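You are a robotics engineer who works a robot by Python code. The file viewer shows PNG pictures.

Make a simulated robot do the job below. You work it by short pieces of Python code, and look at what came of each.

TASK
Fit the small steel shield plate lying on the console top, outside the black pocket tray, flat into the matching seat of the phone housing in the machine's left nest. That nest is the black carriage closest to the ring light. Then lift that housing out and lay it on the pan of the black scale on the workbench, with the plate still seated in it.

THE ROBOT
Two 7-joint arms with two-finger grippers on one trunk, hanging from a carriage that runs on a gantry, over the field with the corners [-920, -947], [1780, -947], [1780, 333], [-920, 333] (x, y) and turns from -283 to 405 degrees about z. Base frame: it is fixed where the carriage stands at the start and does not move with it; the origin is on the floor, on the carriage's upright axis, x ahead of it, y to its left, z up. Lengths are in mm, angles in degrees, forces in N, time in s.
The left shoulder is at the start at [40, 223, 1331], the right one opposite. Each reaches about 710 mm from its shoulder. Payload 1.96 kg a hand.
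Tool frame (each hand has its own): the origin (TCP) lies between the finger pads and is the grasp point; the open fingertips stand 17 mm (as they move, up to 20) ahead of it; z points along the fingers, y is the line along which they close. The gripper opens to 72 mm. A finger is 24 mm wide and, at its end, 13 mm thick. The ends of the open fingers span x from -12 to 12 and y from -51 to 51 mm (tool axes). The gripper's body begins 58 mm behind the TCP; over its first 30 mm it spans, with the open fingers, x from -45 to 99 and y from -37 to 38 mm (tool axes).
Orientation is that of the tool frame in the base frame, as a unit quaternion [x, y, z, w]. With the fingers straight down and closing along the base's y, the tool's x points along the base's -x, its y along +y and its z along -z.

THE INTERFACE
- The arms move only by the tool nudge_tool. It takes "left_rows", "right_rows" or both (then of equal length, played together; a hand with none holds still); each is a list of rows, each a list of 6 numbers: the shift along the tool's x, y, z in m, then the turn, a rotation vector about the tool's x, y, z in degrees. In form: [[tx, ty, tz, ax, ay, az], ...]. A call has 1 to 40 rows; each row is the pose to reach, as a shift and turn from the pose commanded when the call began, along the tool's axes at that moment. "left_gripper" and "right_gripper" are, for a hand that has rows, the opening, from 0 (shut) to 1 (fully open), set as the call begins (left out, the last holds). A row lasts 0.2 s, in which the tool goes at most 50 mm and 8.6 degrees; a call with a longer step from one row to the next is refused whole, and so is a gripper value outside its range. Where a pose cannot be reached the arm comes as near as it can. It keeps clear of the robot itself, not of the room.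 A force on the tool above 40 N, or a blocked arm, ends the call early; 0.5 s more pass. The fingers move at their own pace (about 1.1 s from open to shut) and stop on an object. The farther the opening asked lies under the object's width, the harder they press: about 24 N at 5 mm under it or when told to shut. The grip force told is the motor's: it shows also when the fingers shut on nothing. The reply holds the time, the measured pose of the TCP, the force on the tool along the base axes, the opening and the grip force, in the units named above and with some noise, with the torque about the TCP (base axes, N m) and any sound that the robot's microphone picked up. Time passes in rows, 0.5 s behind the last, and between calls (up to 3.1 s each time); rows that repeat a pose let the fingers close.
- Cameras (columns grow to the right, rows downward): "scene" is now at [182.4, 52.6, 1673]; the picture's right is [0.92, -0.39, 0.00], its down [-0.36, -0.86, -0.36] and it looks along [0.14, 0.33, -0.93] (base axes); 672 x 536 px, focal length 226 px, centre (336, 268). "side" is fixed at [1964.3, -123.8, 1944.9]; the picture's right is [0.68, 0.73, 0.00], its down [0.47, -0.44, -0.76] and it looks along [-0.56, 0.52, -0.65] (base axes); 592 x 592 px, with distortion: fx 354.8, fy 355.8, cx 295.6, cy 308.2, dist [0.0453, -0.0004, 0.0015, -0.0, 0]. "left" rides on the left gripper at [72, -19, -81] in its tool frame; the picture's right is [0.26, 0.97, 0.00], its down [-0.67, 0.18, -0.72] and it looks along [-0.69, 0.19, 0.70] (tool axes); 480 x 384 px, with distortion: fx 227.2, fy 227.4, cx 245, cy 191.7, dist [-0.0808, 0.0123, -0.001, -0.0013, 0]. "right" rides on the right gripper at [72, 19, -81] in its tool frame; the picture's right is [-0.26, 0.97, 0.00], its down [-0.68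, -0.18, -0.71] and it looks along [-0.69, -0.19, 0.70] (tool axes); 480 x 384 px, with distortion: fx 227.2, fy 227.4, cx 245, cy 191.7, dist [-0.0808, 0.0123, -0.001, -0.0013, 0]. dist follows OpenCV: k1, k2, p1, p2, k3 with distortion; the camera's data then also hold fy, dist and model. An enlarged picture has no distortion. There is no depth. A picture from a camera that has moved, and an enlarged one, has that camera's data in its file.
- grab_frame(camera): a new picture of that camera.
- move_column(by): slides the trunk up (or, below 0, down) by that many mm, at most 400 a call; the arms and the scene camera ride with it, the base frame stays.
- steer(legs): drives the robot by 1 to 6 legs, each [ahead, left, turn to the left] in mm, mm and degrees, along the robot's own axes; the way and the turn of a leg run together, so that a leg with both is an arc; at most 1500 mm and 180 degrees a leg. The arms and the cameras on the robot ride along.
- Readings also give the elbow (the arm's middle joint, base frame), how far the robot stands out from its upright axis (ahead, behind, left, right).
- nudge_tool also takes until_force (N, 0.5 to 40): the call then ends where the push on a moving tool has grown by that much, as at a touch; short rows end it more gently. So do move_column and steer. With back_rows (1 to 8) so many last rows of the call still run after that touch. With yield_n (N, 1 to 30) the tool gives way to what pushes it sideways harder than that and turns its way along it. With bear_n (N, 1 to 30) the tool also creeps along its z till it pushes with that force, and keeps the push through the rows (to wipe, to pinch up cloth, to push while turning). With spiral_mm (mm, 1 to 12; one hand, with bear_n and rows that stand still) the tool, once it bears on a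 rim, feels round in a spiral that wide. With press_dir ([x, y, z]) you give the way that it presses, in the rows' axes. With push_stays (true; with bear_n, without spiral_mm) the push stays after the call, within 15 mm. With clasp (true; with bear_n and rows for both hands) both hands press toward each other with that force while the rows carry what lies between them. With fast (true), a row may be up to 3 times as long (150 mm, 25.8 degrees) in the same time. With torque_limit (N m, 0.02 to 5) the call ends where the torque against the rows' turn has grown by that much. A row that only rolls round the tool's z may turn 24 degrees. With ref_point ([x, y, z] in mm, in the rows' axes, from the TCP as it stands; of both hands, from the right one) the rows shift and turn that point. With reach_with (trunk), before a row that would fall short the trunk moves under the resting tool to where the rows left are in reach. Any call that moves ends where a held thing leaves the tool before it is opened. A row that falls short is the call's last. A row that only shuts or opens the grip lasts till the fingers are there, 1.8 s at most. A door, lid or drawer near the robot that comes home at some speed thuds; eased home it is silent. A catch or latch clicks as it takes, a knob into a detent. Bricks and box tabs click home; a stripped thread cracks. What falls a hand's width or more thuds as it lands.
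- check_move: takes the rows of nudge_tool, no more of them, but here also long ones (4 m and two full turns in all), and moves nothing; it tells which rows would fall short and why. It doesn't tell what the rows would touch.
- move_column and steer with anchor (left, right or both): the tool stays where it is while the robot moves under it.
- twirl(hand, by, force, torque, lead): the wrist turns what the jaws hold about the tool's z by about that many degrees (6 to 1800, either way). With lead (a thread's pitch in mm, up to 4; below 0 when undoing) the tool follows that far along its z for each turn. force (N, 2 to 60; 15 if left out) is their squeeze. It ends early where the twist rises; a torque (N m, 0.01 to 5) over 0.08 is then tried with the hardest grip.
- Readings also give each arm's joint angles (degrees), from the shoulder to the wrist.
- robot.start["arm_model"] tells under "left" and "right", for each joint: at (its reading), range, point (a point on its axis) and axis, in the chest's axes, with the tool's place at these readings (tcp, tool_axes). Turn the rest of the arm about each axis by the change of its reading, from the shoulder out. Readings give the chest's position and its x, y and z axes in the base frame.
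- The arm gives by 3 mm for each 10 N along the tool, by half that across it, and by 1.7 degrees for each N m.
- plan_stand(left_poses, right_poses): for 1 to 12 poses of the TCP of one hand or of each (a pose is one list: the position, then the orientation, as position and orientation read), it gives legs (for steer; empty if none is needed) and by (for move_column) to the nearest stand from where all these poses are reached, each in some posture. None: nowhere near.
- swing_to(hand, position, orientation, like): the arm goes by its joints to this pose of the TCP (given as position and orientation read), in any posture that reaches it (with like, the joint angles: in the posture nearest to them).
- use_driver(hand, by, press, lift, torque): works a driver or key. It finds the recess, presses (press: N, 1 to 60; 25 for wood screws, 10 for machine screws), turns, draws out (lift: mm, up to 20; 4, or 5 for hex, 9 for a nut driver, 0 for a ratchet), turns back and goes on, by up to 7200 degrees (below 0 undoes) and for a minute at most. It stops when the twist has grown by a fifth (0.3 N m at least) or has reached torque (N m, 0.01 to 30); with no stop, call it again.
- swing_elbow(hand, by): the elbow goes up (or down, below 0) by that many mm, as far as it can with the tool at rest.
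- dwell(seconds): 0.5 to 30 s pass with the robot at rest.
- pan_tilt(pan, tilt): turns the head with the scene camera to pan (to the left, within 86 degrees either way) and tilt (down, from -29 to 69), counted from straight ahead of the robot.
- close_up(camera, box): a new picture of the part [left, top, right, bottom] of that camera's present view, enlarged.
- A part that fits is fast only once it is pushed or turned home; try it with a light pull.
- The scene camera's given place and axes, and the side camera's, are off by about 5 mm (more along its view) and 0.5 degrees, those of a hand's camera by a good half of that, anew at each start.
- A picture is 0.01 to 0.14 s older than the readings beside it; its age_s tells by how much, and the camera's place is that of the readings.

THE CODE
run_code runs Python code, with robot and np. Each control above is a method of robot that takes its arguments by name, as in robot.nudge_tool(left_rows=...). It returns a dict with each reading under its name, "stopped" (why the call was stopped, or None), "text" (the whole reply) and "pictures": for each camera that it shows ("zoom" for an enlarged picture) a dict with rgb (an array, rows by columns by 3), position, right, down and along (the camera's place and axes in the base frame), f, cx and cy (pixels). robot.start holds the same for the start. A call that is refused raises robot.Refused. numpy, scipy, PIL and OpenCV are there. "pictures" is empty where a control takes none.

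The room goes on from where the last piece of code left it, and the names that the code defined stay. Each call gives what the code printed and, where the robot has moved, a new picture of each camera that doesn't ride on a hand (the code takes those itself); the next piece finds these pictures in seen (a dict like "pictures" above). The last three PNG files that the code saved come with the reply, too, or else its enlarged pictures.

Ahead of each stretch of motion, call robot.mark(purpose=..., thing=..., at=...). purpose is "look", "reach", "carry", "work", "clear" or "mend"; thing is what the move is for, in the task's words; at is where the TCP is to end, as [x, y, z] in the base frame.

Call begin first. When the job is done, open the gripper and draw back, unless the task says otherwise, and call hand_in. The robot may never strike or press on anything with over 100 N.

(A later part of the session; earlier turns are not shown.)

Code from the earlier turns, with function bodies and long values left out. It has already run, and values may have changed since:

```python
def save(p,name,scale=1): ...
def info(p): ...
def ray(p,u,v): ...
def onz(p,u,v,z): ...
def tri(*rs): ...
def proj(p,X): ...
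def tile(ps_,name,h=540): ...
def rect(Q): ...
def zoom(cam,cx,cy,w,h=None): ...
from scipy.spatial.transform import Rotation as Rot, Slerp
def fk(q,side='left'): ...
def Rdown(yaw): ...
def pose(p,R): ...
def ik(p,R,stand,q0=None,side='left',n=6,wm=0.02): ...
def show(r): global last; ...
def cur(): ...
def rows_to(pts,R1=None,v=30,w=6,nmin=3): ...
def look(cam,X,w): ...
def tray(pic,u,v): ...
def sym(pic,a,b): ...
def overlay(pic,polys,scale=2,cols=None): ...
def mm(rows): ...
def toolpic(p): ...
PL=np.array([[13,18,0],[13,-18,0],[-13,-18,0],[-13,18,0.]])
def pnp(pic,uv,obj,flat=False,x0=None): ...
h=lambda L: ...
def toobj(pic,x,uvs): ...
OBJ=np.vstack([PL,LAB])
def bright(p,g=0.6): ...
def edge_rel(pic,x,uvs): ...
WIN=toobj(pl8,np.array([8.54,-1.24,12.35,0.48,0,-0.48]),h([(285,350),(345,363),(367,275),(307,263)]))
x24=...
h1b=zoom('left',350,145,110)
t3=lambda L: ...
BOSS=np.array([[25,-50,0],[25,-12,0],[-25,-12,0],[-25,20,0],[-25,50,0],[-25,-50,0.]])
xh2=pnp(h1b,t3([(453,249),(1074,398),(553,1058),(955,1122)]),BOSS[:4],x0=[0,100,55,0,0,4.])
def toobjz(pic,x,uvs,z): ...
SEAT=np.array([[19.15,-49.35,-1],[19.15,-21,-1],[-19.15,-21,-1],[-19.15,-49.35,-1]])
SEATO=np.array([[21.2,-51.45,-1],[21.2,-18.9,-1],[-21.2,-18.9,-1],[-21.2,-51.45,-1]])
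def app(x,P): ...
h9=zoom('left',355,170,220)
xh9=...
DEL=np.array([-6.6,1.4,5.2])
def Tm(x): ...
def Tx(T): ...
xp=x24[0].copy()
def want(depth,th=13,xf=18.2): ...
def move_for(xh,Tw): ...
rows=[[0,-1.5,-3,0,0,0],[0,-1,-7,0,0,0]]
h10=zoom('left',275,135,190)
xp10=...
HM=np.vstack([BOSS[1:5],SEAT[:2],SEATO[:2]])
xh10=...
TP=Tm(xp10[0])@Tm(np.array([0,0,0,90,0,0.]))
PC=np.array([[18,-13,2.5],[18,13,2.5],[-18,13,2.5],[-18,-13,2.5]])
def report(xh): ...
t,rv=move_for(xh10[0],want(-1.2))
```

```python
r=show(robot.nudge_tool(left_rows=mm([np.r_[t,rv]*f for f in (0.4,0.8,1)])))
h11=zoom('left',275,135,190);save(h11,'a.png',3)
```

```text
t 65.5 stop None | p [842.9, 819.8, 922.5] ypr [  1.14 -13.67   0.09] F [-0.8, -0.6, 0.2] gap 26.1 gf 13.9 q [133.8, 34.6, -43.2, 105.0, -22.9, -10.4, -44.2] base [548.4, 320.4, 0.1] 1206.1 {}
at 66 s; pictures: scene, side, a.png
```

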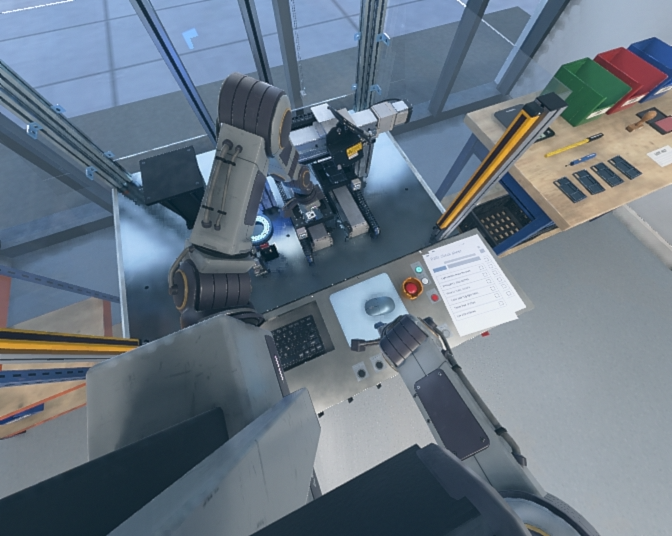

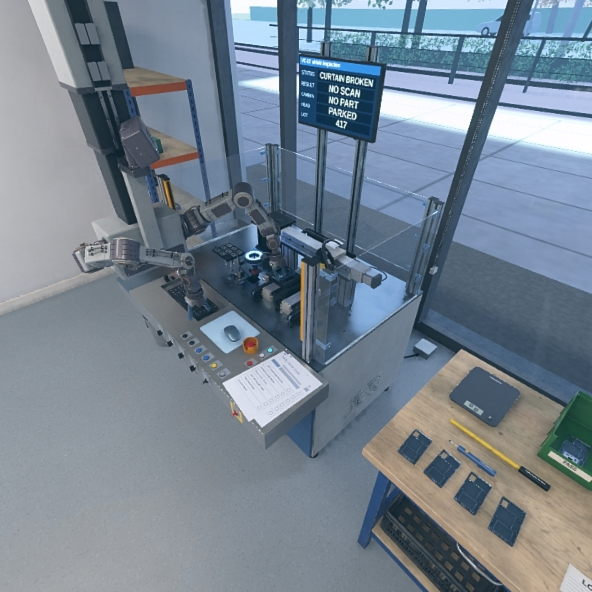

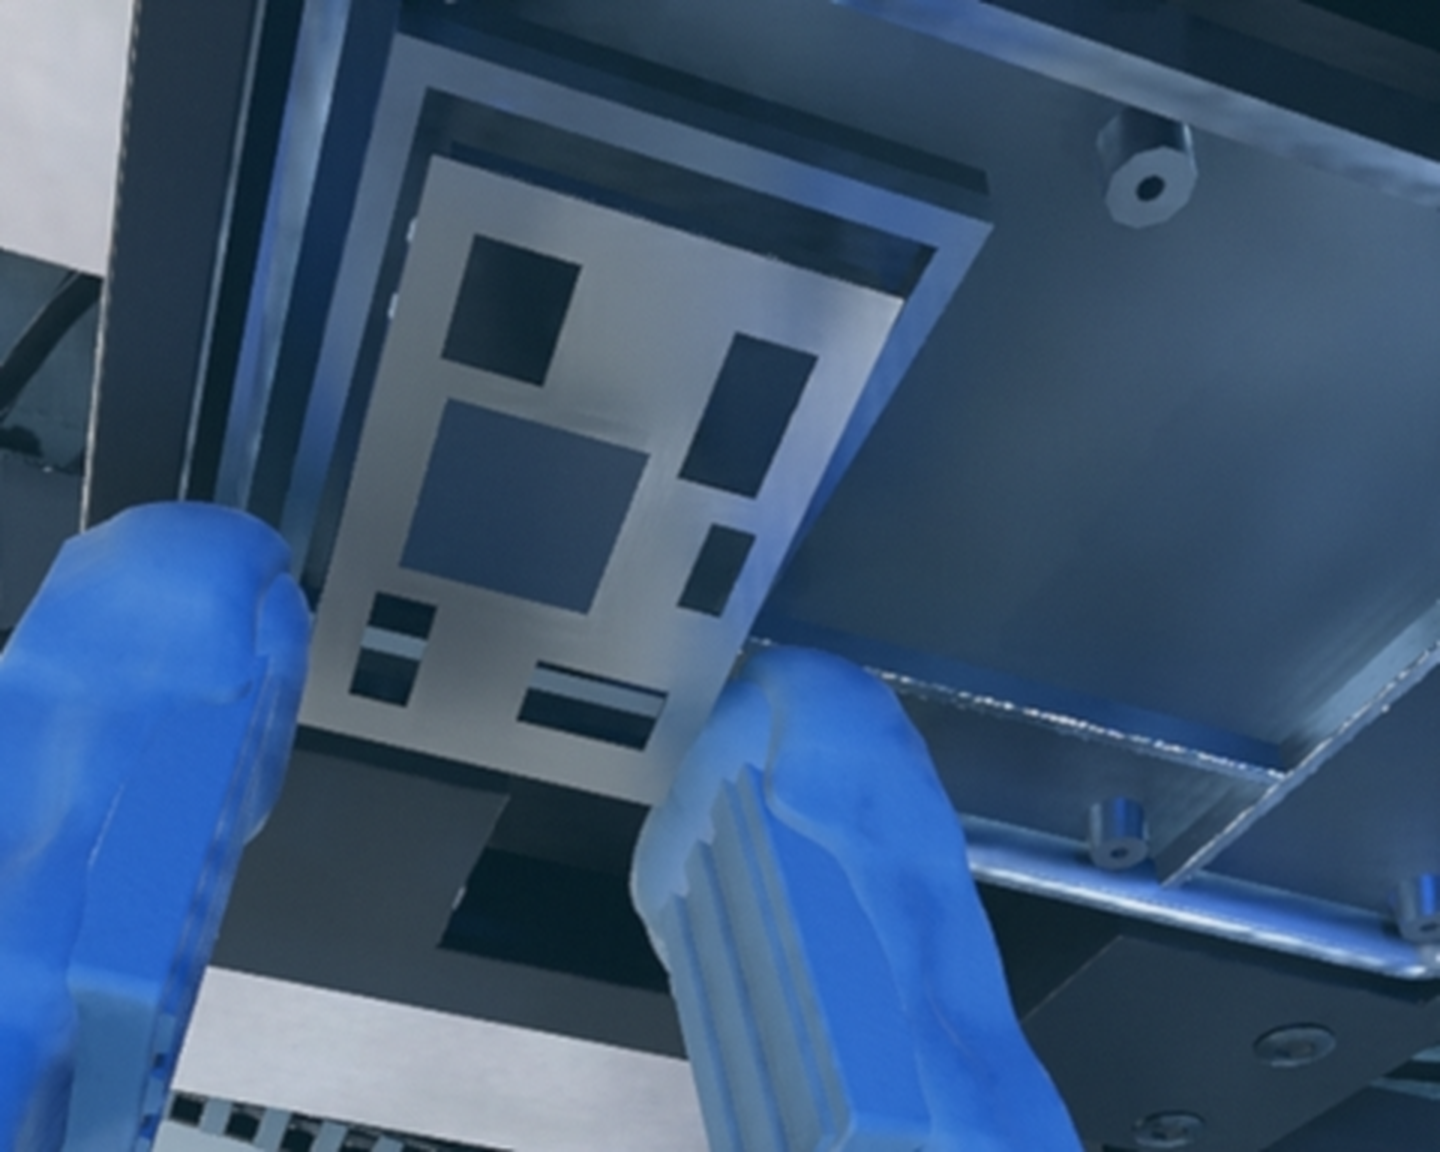

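```python
xh11=pnp(h11,t3([(1150,187),(1118,853),(1431,928),(427,88),(938,248),(396,31),(993,225)]),HM[[0,2,3,4,5,6,7]],x0=[25,35,15,0,13,0.]);print(xh11)
report(xh11[0])
t,rv=move_for(xh11[0],want(1.3));print(t,rv)
Tr=np.linalg.inv(Tm(xh11[0]))@TP
far=app(Tx(Tr),[[18,0,2.5]])[0];mid=app(Tx(Tr),[[0,0,2.5]])[0]
d=np.array([18.15-far[0],-35.18-mid[1],0.3-far[2]]);t=Tm(xh11[0])[:3,:3]@d;print(d,t)
assert np.linalg.norm(t)<4
r=show(robot.nudge_tool(left_rows=mm([t*f for f in (0.4,0.8,1)])))
h12=zoom('left',275,135,190);save(h12,'a.png',3)
tile([look('side',[828,820,905],36),look('scene',[828,820,905],42)],'b.png',800)
```

```text
(array([26.42, 34.31, 15.22,  1.01, 13.78,  0.23]), 0.47)
plate in housing [  0.14 -35.43  -8.3   -0.32 -13.23  -0.1 ]
bottom corners rel. seat centre/rim top
[[ 17.01 -13.33  -0.72]
 [ 17.17  12.66  -0.77]
 [-17.88  12.86  -9.01]
 [-18.03 -13.14  -8.96]]
[1.5  0.2  1.87] [0.17 0.23 0.31]
[1.06 0.24 2.04] [1.51 0.26 1.73]
t 66.3 stop None | p [842.2, 821.3, 921.1] ypr [  1.14 -13.67   0.09] F [-0.7, -0.3, 0.9] gap 26.1 gf 14.8 q [133.5, 34.9, -43.2, 104.9, -22.9, -10.2, -44.4] base [548.4, 320.4, 0.1] 1206.1 {}
at 66 s; pictures: scene, side, a.png, b.png
```

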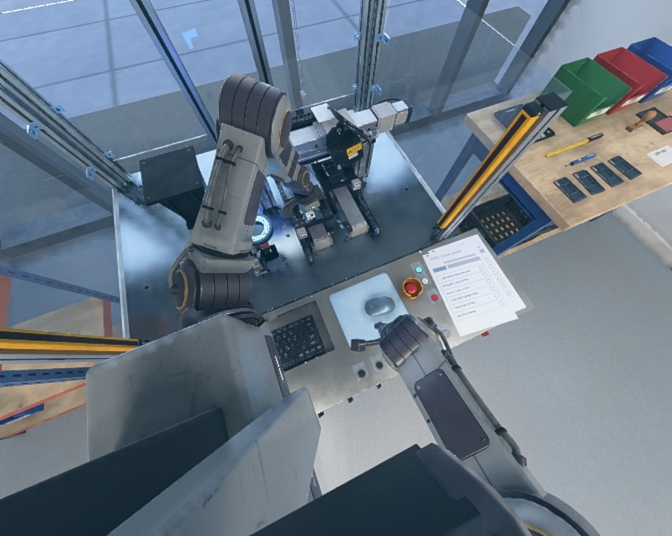

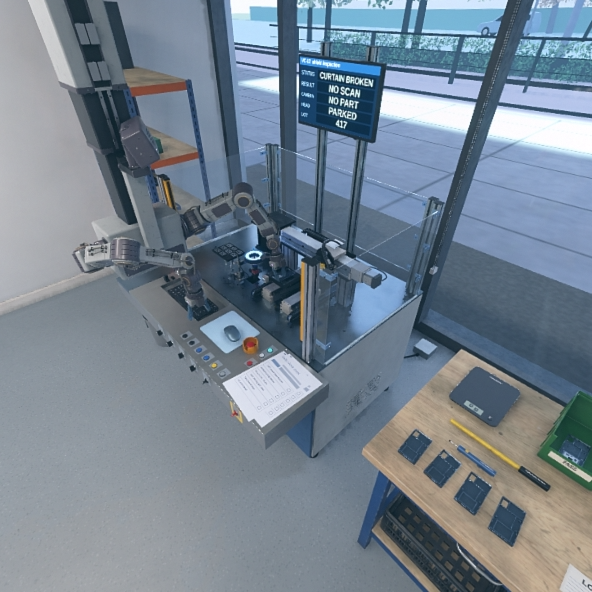

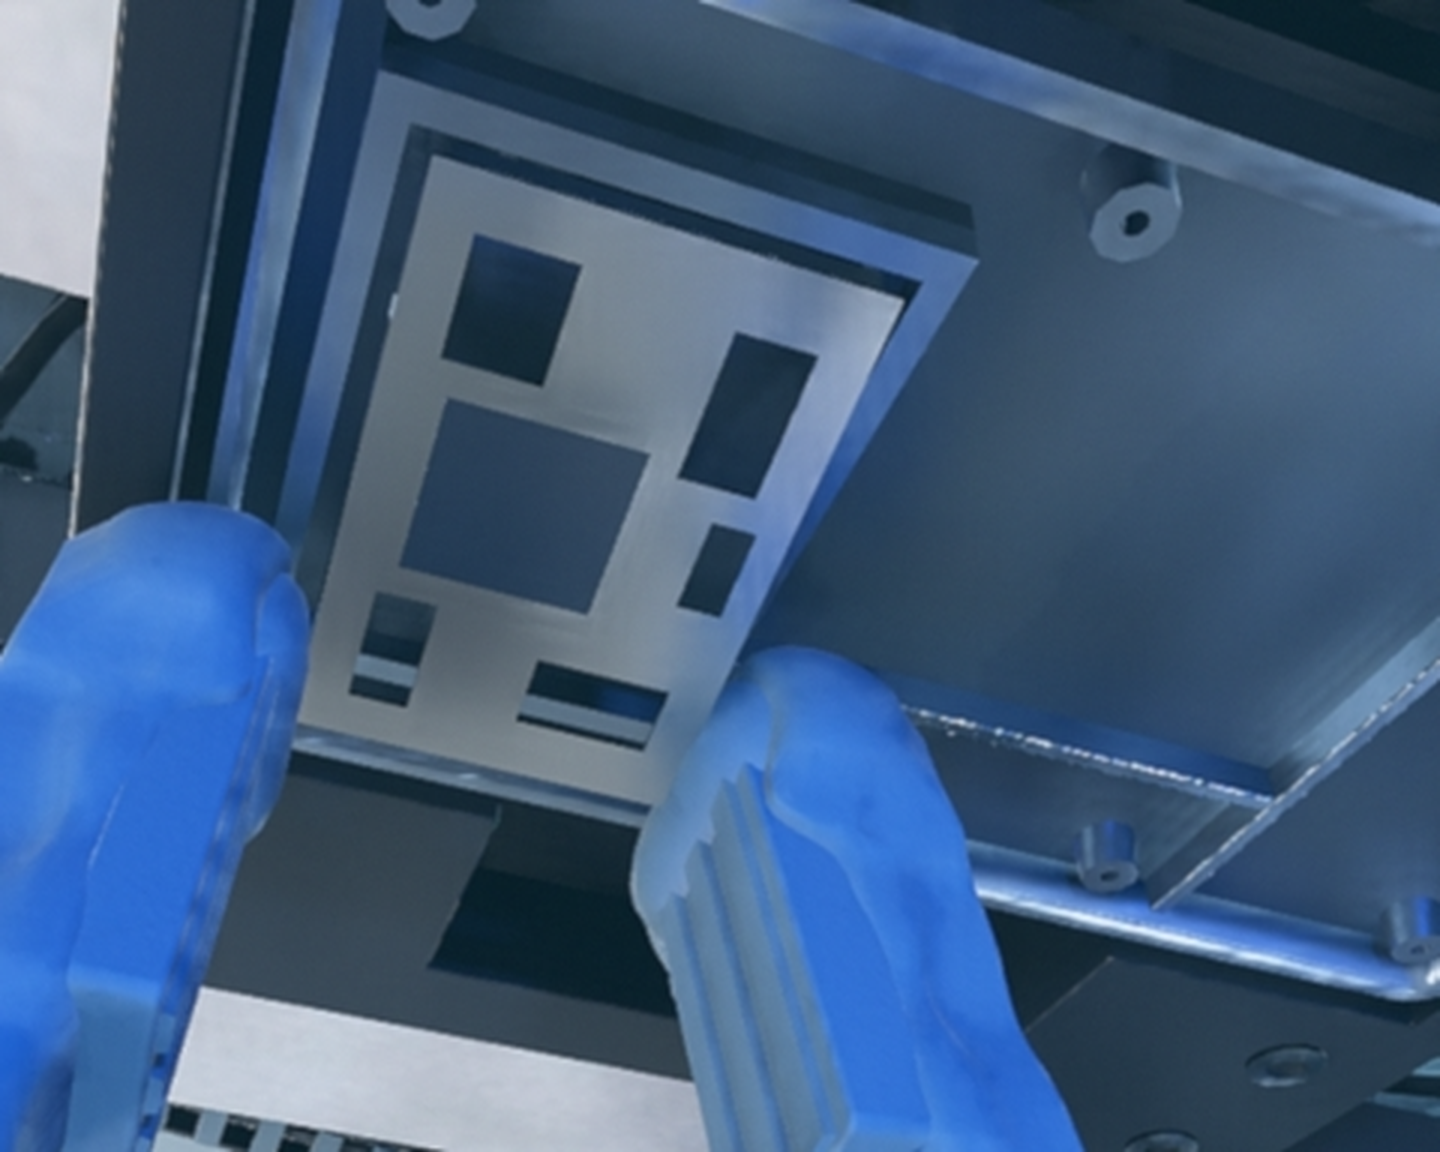

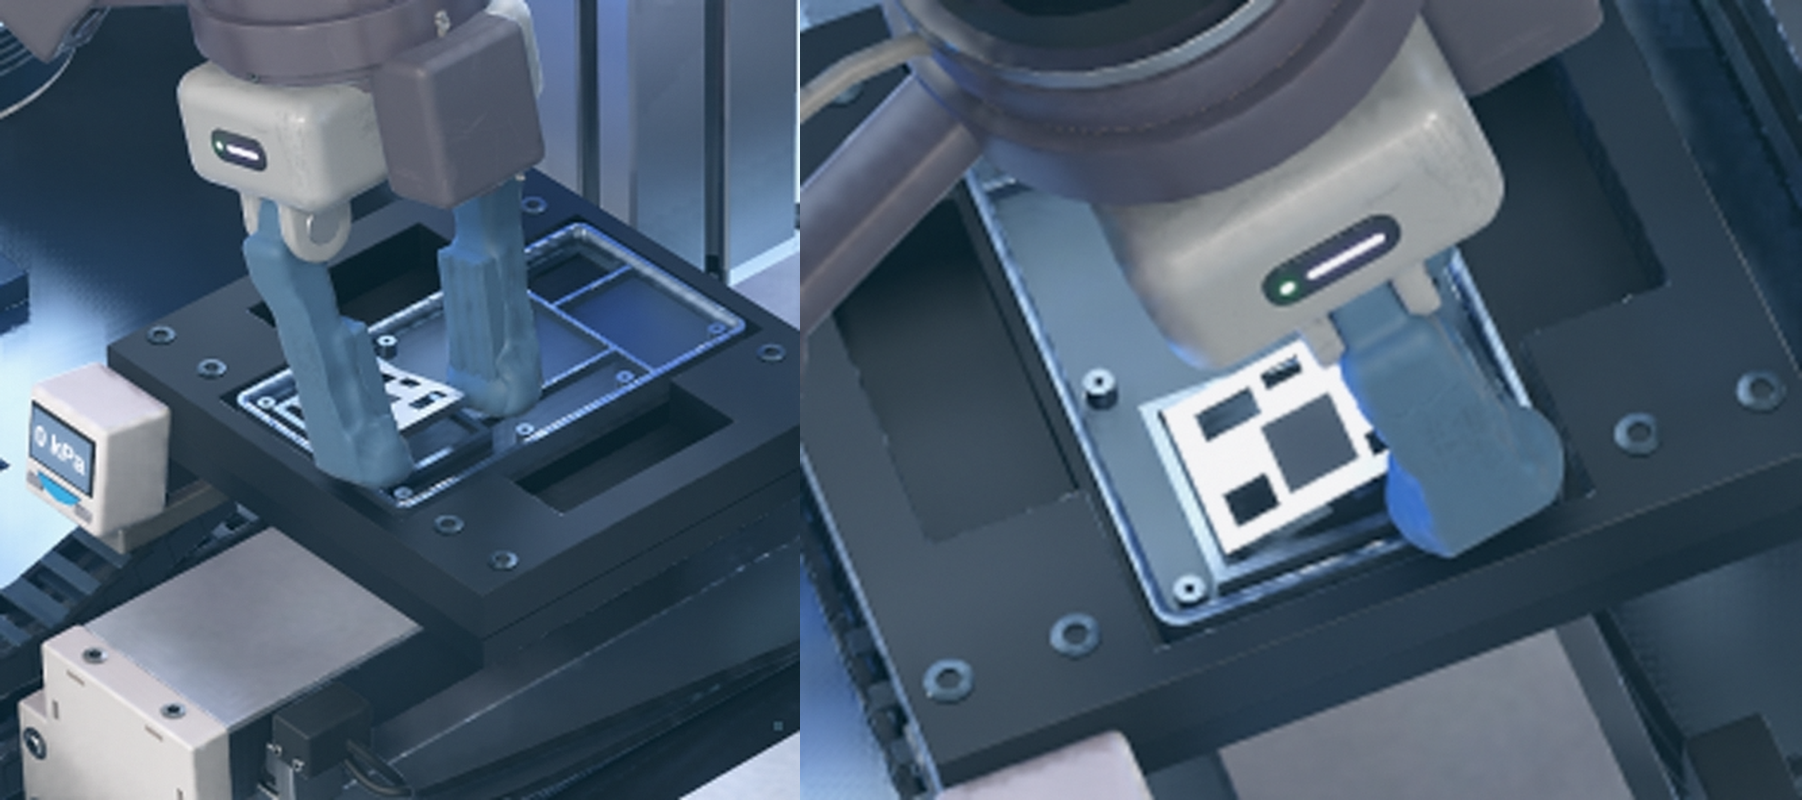

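```python
xh12=pnp(h12,t3([(1135,222),(1110,874),(1418,948),(412,125),(923,283),(381,69),(979,261)]),HM[[0,2,3,4,5,6,7]],x0=[25,35,15,0,13,0.]);print(xh12)
report(xh12[0])
Tr=np.linalg.inv(Tm(xh12[0]))@TP
far=app(Tx(Tr),[[18,0,2.5]])[0]
if 17.7<far[0]<18.9 and abs(far[1]+35.18)<0.6 and far[2]>-0.8:
    robot.mark(purpose='clear',thing='shield plate',at=[float(v) for v in cur()[0]])
    r=show(robot.nudge_tool(left_rows=mm([[0,0,0]]*2),left_gripper=33/72))
    h13=zoom('left',275,135,190);save(h13,'a.png',3)
    tile([look('side',[828,820,905],36),look('scene',[828,820,905],42)],'b.png',800)
```

```text
(array([24.94, 33.91, 14.03,  1.08, 13.84,  0.38]), 0.5)
plate in housing [  1.27 -35.06  -6.71  -0.35 -13.29  -0.23]
bottom corners rel. seat centre/rim top
[[ 18.12 -12.98   0.92]
 [ 18.3   13.02   0.81]
 [-16.73  13.24  -7.46]
 [-16.92 -12.76  -7.36]]
t 67.3 stop None | p [841.9, 821.6, 920.8] ypr [  0.67 -13.67   0.15] F [-0.3, -0.3, 1.2] gap 33.2 gf 0.1 q [133.4, 35.0, -43.3, 104.8, -23.1, -10.3, -44.9] base [548.4, 320.4, 0.1] 1206.1 {'left_mean force': [0.07, 0.19, 0.12], 'right_mean force': [0.16, 0.17, 0.22]}
at 67 s; pictures: scene, side, a.png, b.png
```

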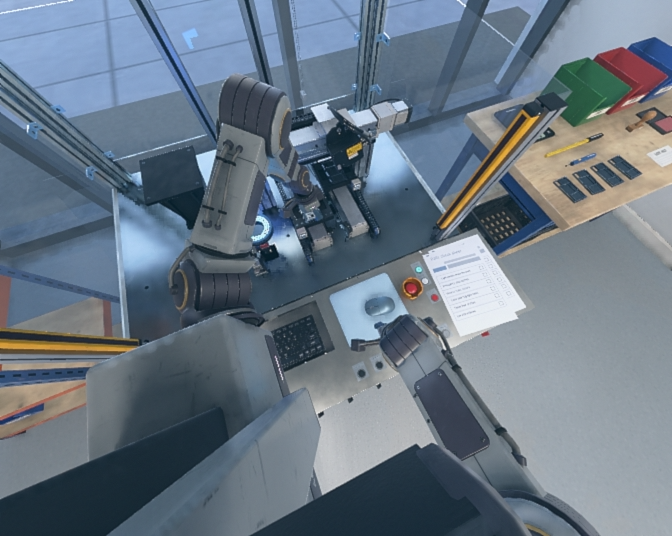

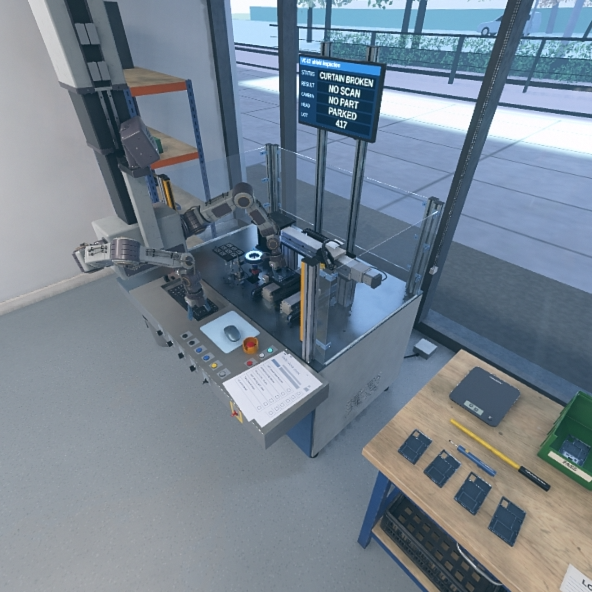

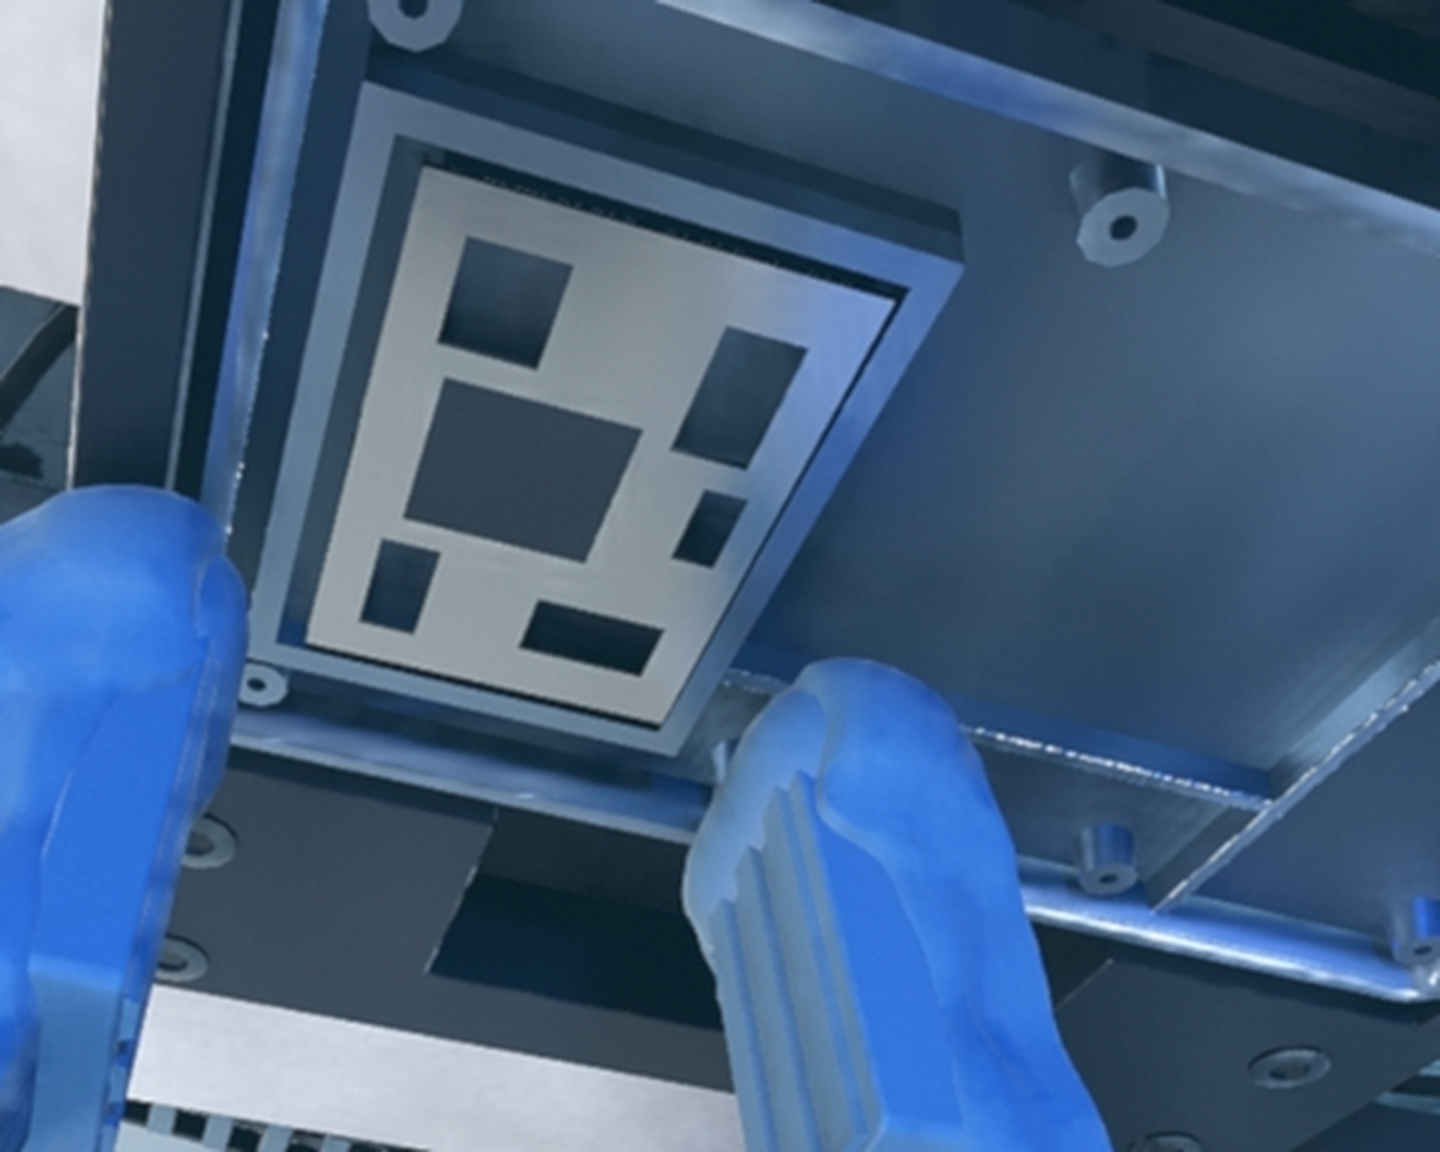

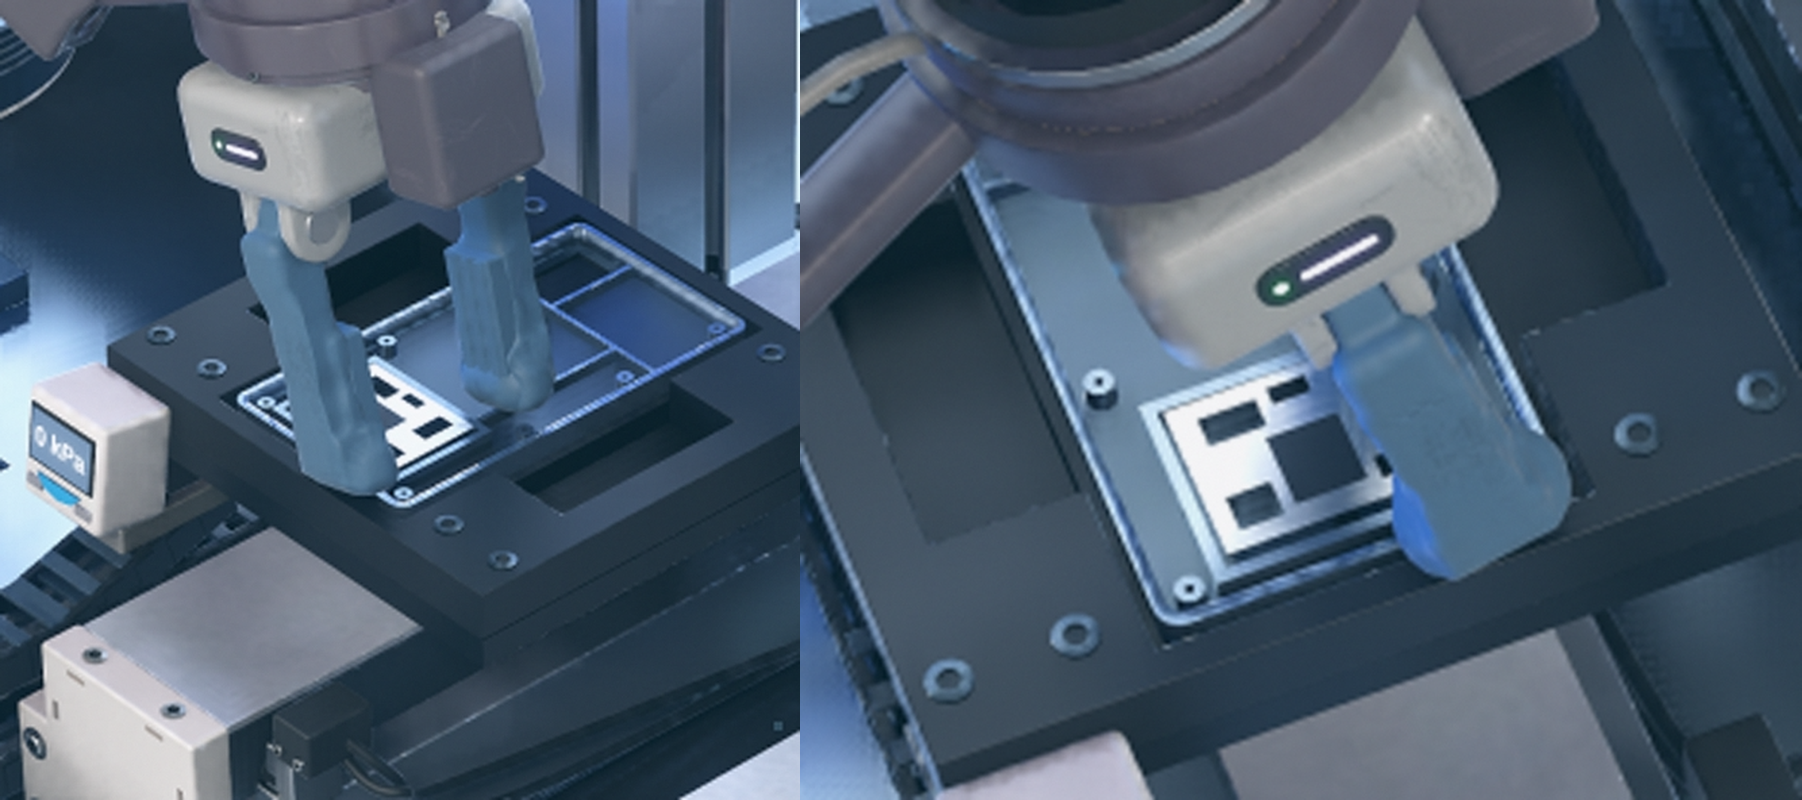

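```python
xh13=pnp(h13,t3([(1123,226),(1109,877),(1423,947),(396,134),(909,288),(365,80),(965,266),(259,685),(277,642),(660,732)]),np.vstack([HM[[0,2,3,4,5,6,7]],BOSS[5],SEAT[3],SEAT[2]]),x0=[25,35,15,0,13,0.]);print(xh13)
xp13=pnp(h13,t3([(423,165),(305,644),(662,725),(895,300),(443,378),(403,518),(586,563),(643,430)]),OBJ,x0=[25,0,13,-90,0,13.]);print(xp13)
Tr=np.linalg.inv(Tm(xh13[0]))@Tm(xp13[0]);print('plate top corners rel. rim top',app(Tx(Tr),PL)-[0,-35.18,-1])
p,R=cur()
HC=p+R@(app(xh13[0],[[0,-3,0]])[0]+DEL);Rh=R@Tm(xh13[0])[:3,:3]
yawh=np.degrees(np.arctan2(-Rh[1,0],-Rh[0,0]));print(HC,yawh)
G=HC+[0,0,11.2]
rows=rows_to([p+[0,0,28],G+[0,-8,40],G+[0,0,22]],Rdown(90+yawh),w=8)
print(len(rows),robot.check_move(left_rows=rows)['text'])
print(np.array([p+R@np.array(x[:3])*1000 for x in rows]))
```

```text
(array([24.81, 33.49, 13.72,  0.42, 13.82,  0.16]), 0.51)
(array([ 25.23,  -1.23,  11.41, -90.07,   0.14, -13.73]), 0.49)
plate top corners rel. rim top [[ 18.61 -12.69  -1.1 ]
 [-17.39 -12.41  -1.16]
 [-17.19  13.59  -1.11]
 [ 18.81  13.31  -1.06]]
[828.26 853.38 898.2 ] 0.3023978371457744
15 every row is in reach
[[841.88 821.64 922.67]
 [841.77 821.82 925.3 ]
 [841.5  822.3  928.52]
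 [840.97 823.26 932.15]
 [840.06 824.91 935.9 ]
 [838.7  827.42 939.36]
 [836.93 830.81 942.  ]
 [834.91 834.83 943.41]
 [832.92 839.04 943.47]
 [831.2  843.01 942.33]
 [829.87 846.45 940.32]
 [828.99 849.19 937.85]
 [828.5  851.2  935.32]
 [828.3  852.56 933.08]
 [828.26 853.38 931.4 ]]
at 67 s; pictures: scene, side
```

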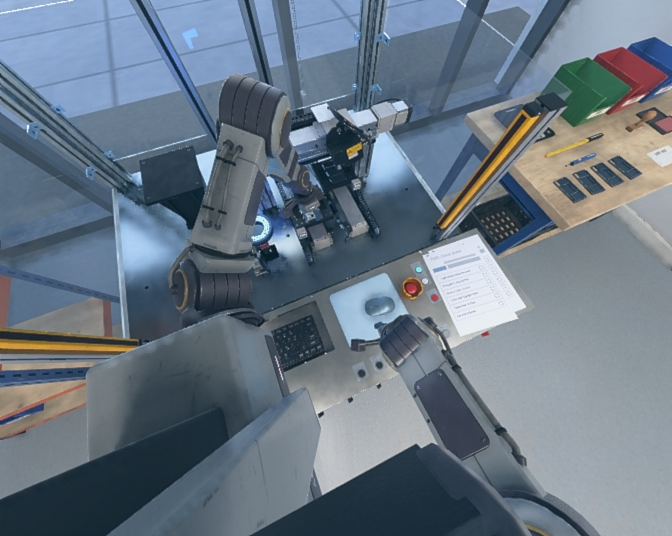

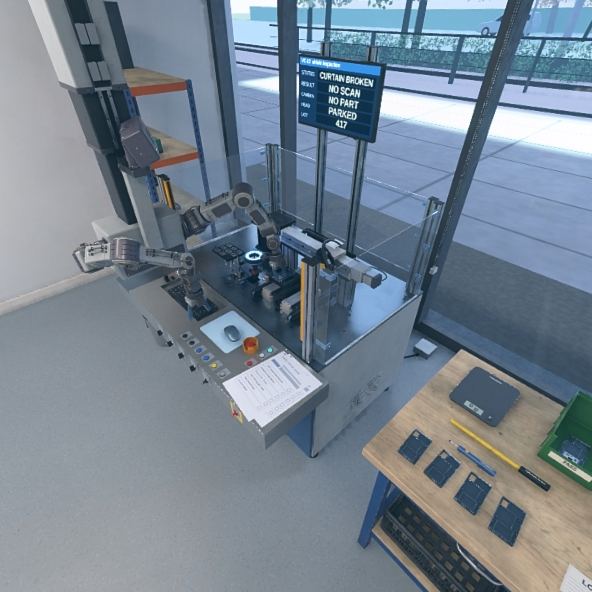

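```python
hz=zoom('left',245,90,80);save(hz,'c.png',3)
robot.mark(purpose='reach',thing='phone housing',at=[float(v) for v in G])
r=show(robot.nudge_tool(left_rows=rows,left_gripper=1.0))
h14=zoom('left',255,115,250);save(h14,'a.png',3)
sd14=look('side',[824,830,900],36);sc14=look('scene',[828,820,900],42)
tile([sd14,sc14],'b.png',1072)
```

```text
t 70.8 stop None | p [826.7, 851.7, 931.4] ypr [90.73  0.24 -0.24] F [-0.1, -0.5, 0.5] gap 71.8 gf 0.1 q [139.1, 42.7, -33.6, 94.3, 4.0, -29.5, 36.2] base [548.4, 320.4, 0.1] 1206.1 {}
at 71 s; pictures: scene, side, c.png, a.png
```

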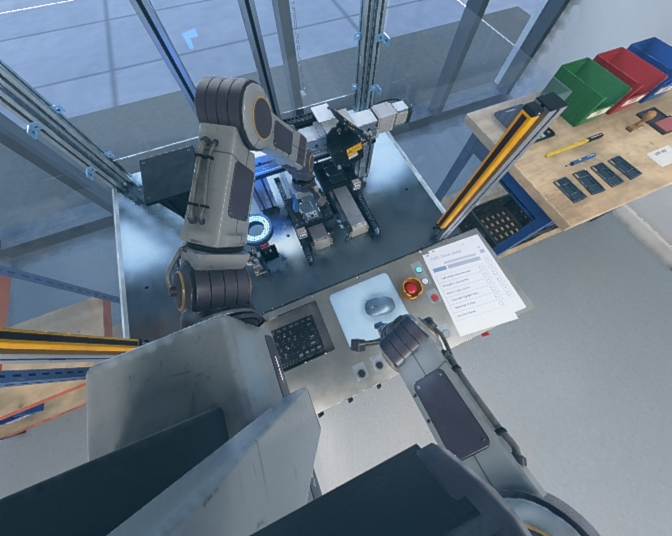

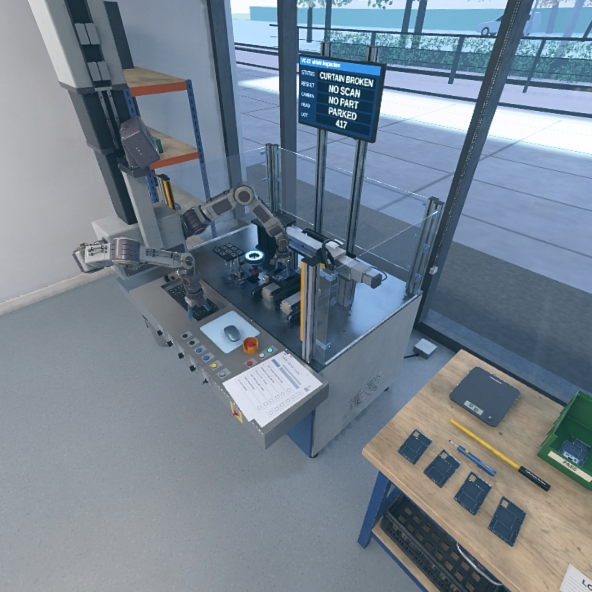

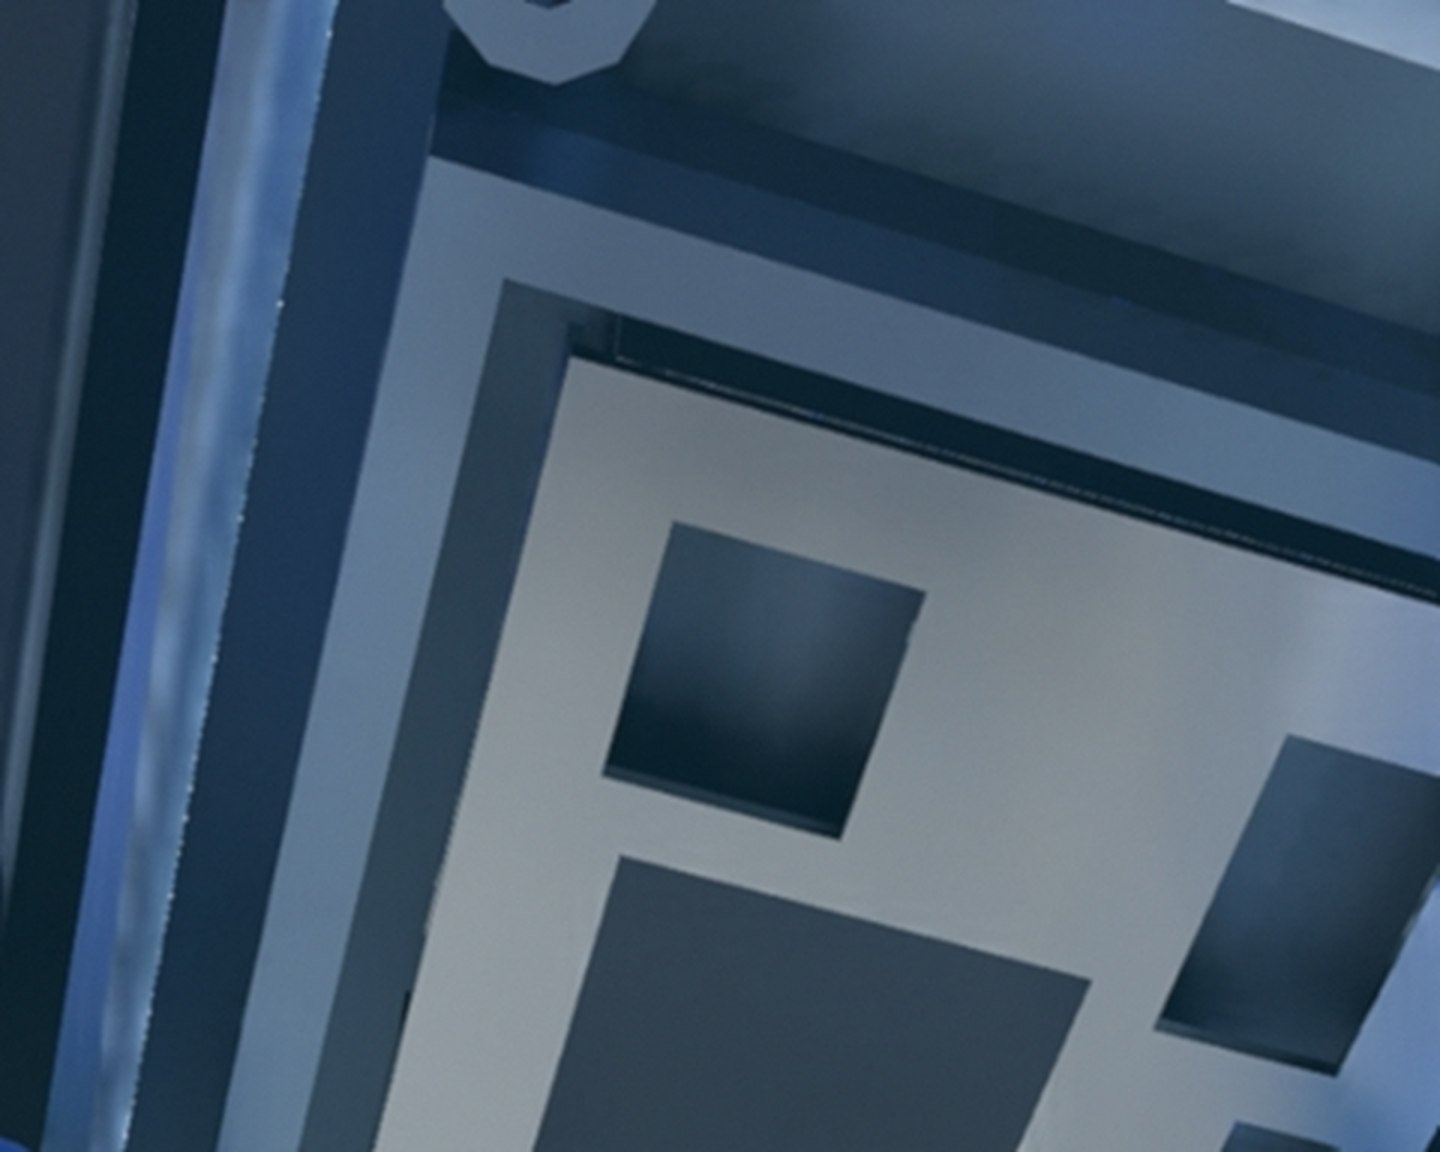

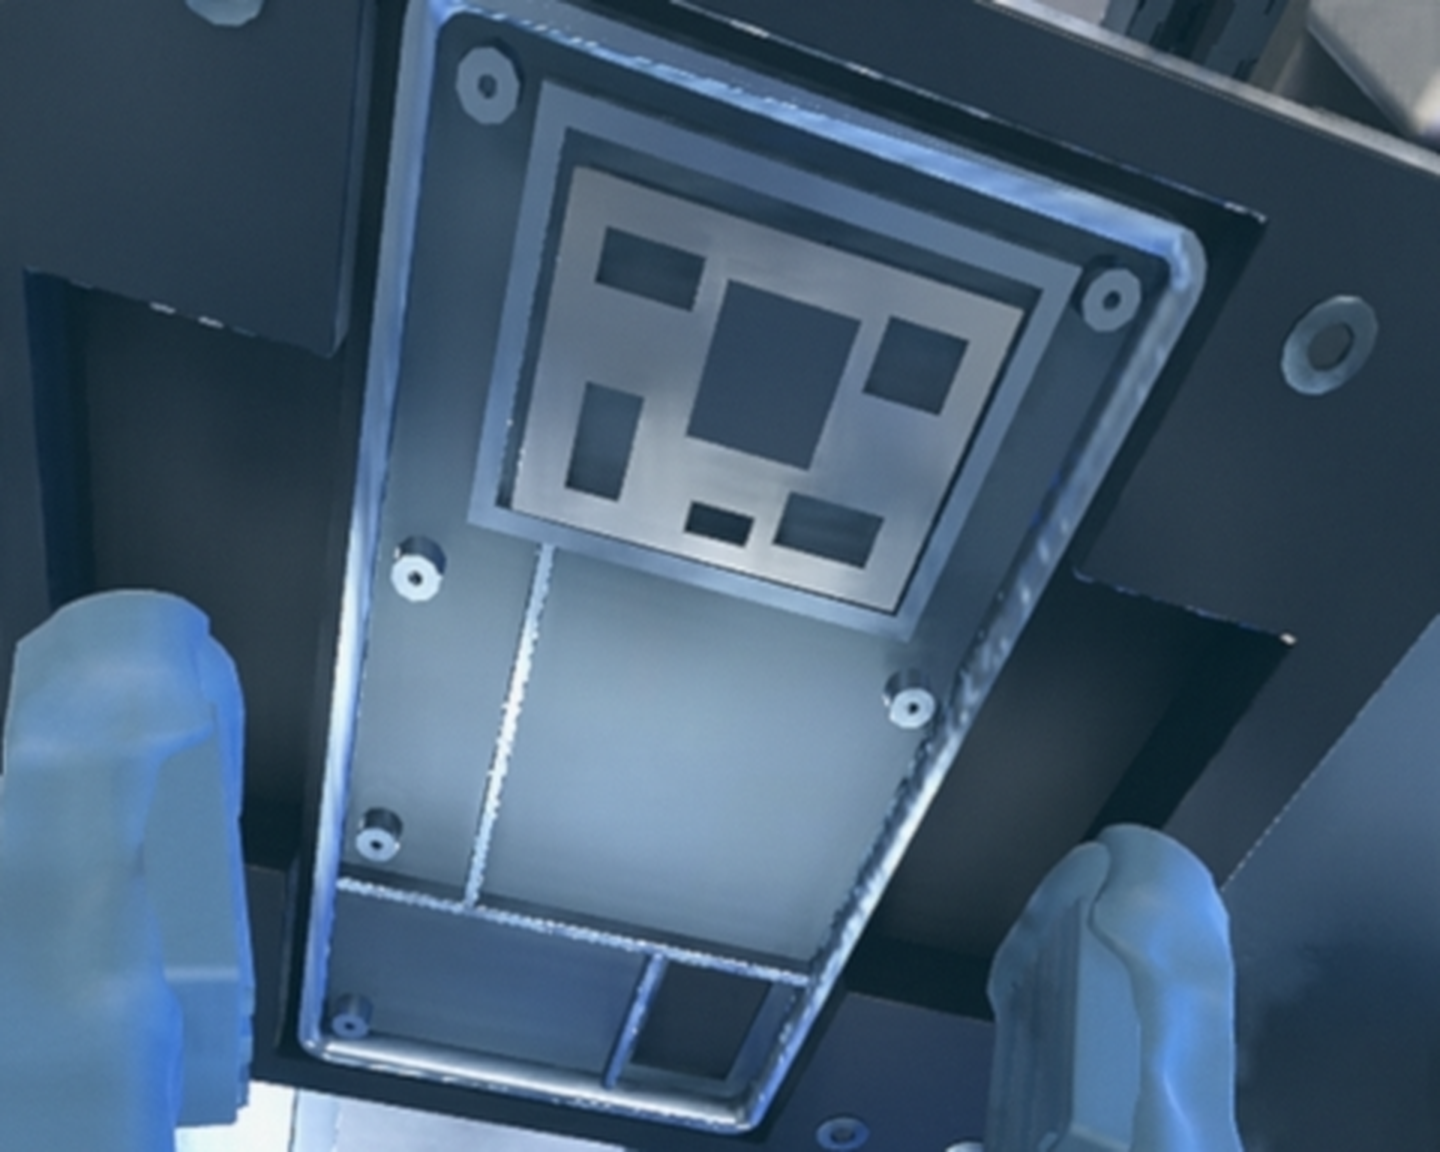

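```python
xh14=pnp(h14,t3([(1112,299),(912,708),(415,578),(377,845),(350,1026),(487,84),(1044,290),(494,504),(566,127),(1083,269),(468,520),(543,78)]),np.vstack([BOSS,SEAT[[0,2,3]],SEATO[[0,2,3]]]),x0=[5,0,28,90,0,0.]);print(xh14)
def hray(pic,x,uv):
    o,d=ray(toolpic(pic),uv[0]/3,uv[1]/3);T=np.linalg.inv(Tm(x));return T[:3,:3]@o+T[:3,3],T[:3,:3]@d
for nm,a,b in [('A',(423,165),(1023,312)),('B',(305,644),(574,164)),('C',(662,725),(509,508)),('D',(895,300),(893,612)),('rimA',(396,134),(1044,290)),('rimB',(277,642),(566,127)),('rimC',(660,732),(494,504))]:
    print(nm,tri(hray(h13,xh13[0],a),hray(h14,xh14[0],b)))
o,d=hray(h1b,xh2[0],(476,959));print('seat floor',tri((o,d),(np.array([-19.15,-21,0]),np.array([0,0,1.]))))
o,d=hray(h9,xh9[0],(577,737));print('seat floor',tri((o,d),(np.array([-19.15,-21,0]),np.array([0,0,1.]))))
save(sd14,'a.png',2);save(sc14,'b.png',2)
```

```text
(array([ 3.72, -1.83, 27.12, 90.49,  0.51, -0.22]), 0.45)
A (array([ 18.17, -47.63,  -1.4 ]), [0.1, 0.1])
B (array([-18.  , -47.43,  -1.62]), [0.07, 0.07])
C (array([-17.84, -21.32,  -1.54]), [0.01, 0.01])
D (array([ 18.46, -21.6 ,  -1.46]), [0.01, 0.01])
rimA (array([ 19.13, -49.34,  -1.02]), [0.05, 0.05])
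rimB (array([-19.06, -49.31,  -1.05]), [0.06, 0.06])
rimC (array([-19.19, -21.02,  -0.99]), [0.06, 0.06])
seat floor (array([-19.13, -20.98,   1.35]), [0.03, 0.03])
seat floor (array([-19.  , -20.85,   1.37]), [0.21, 0.21])
at 71 s; pictures: a.png, b.png
```

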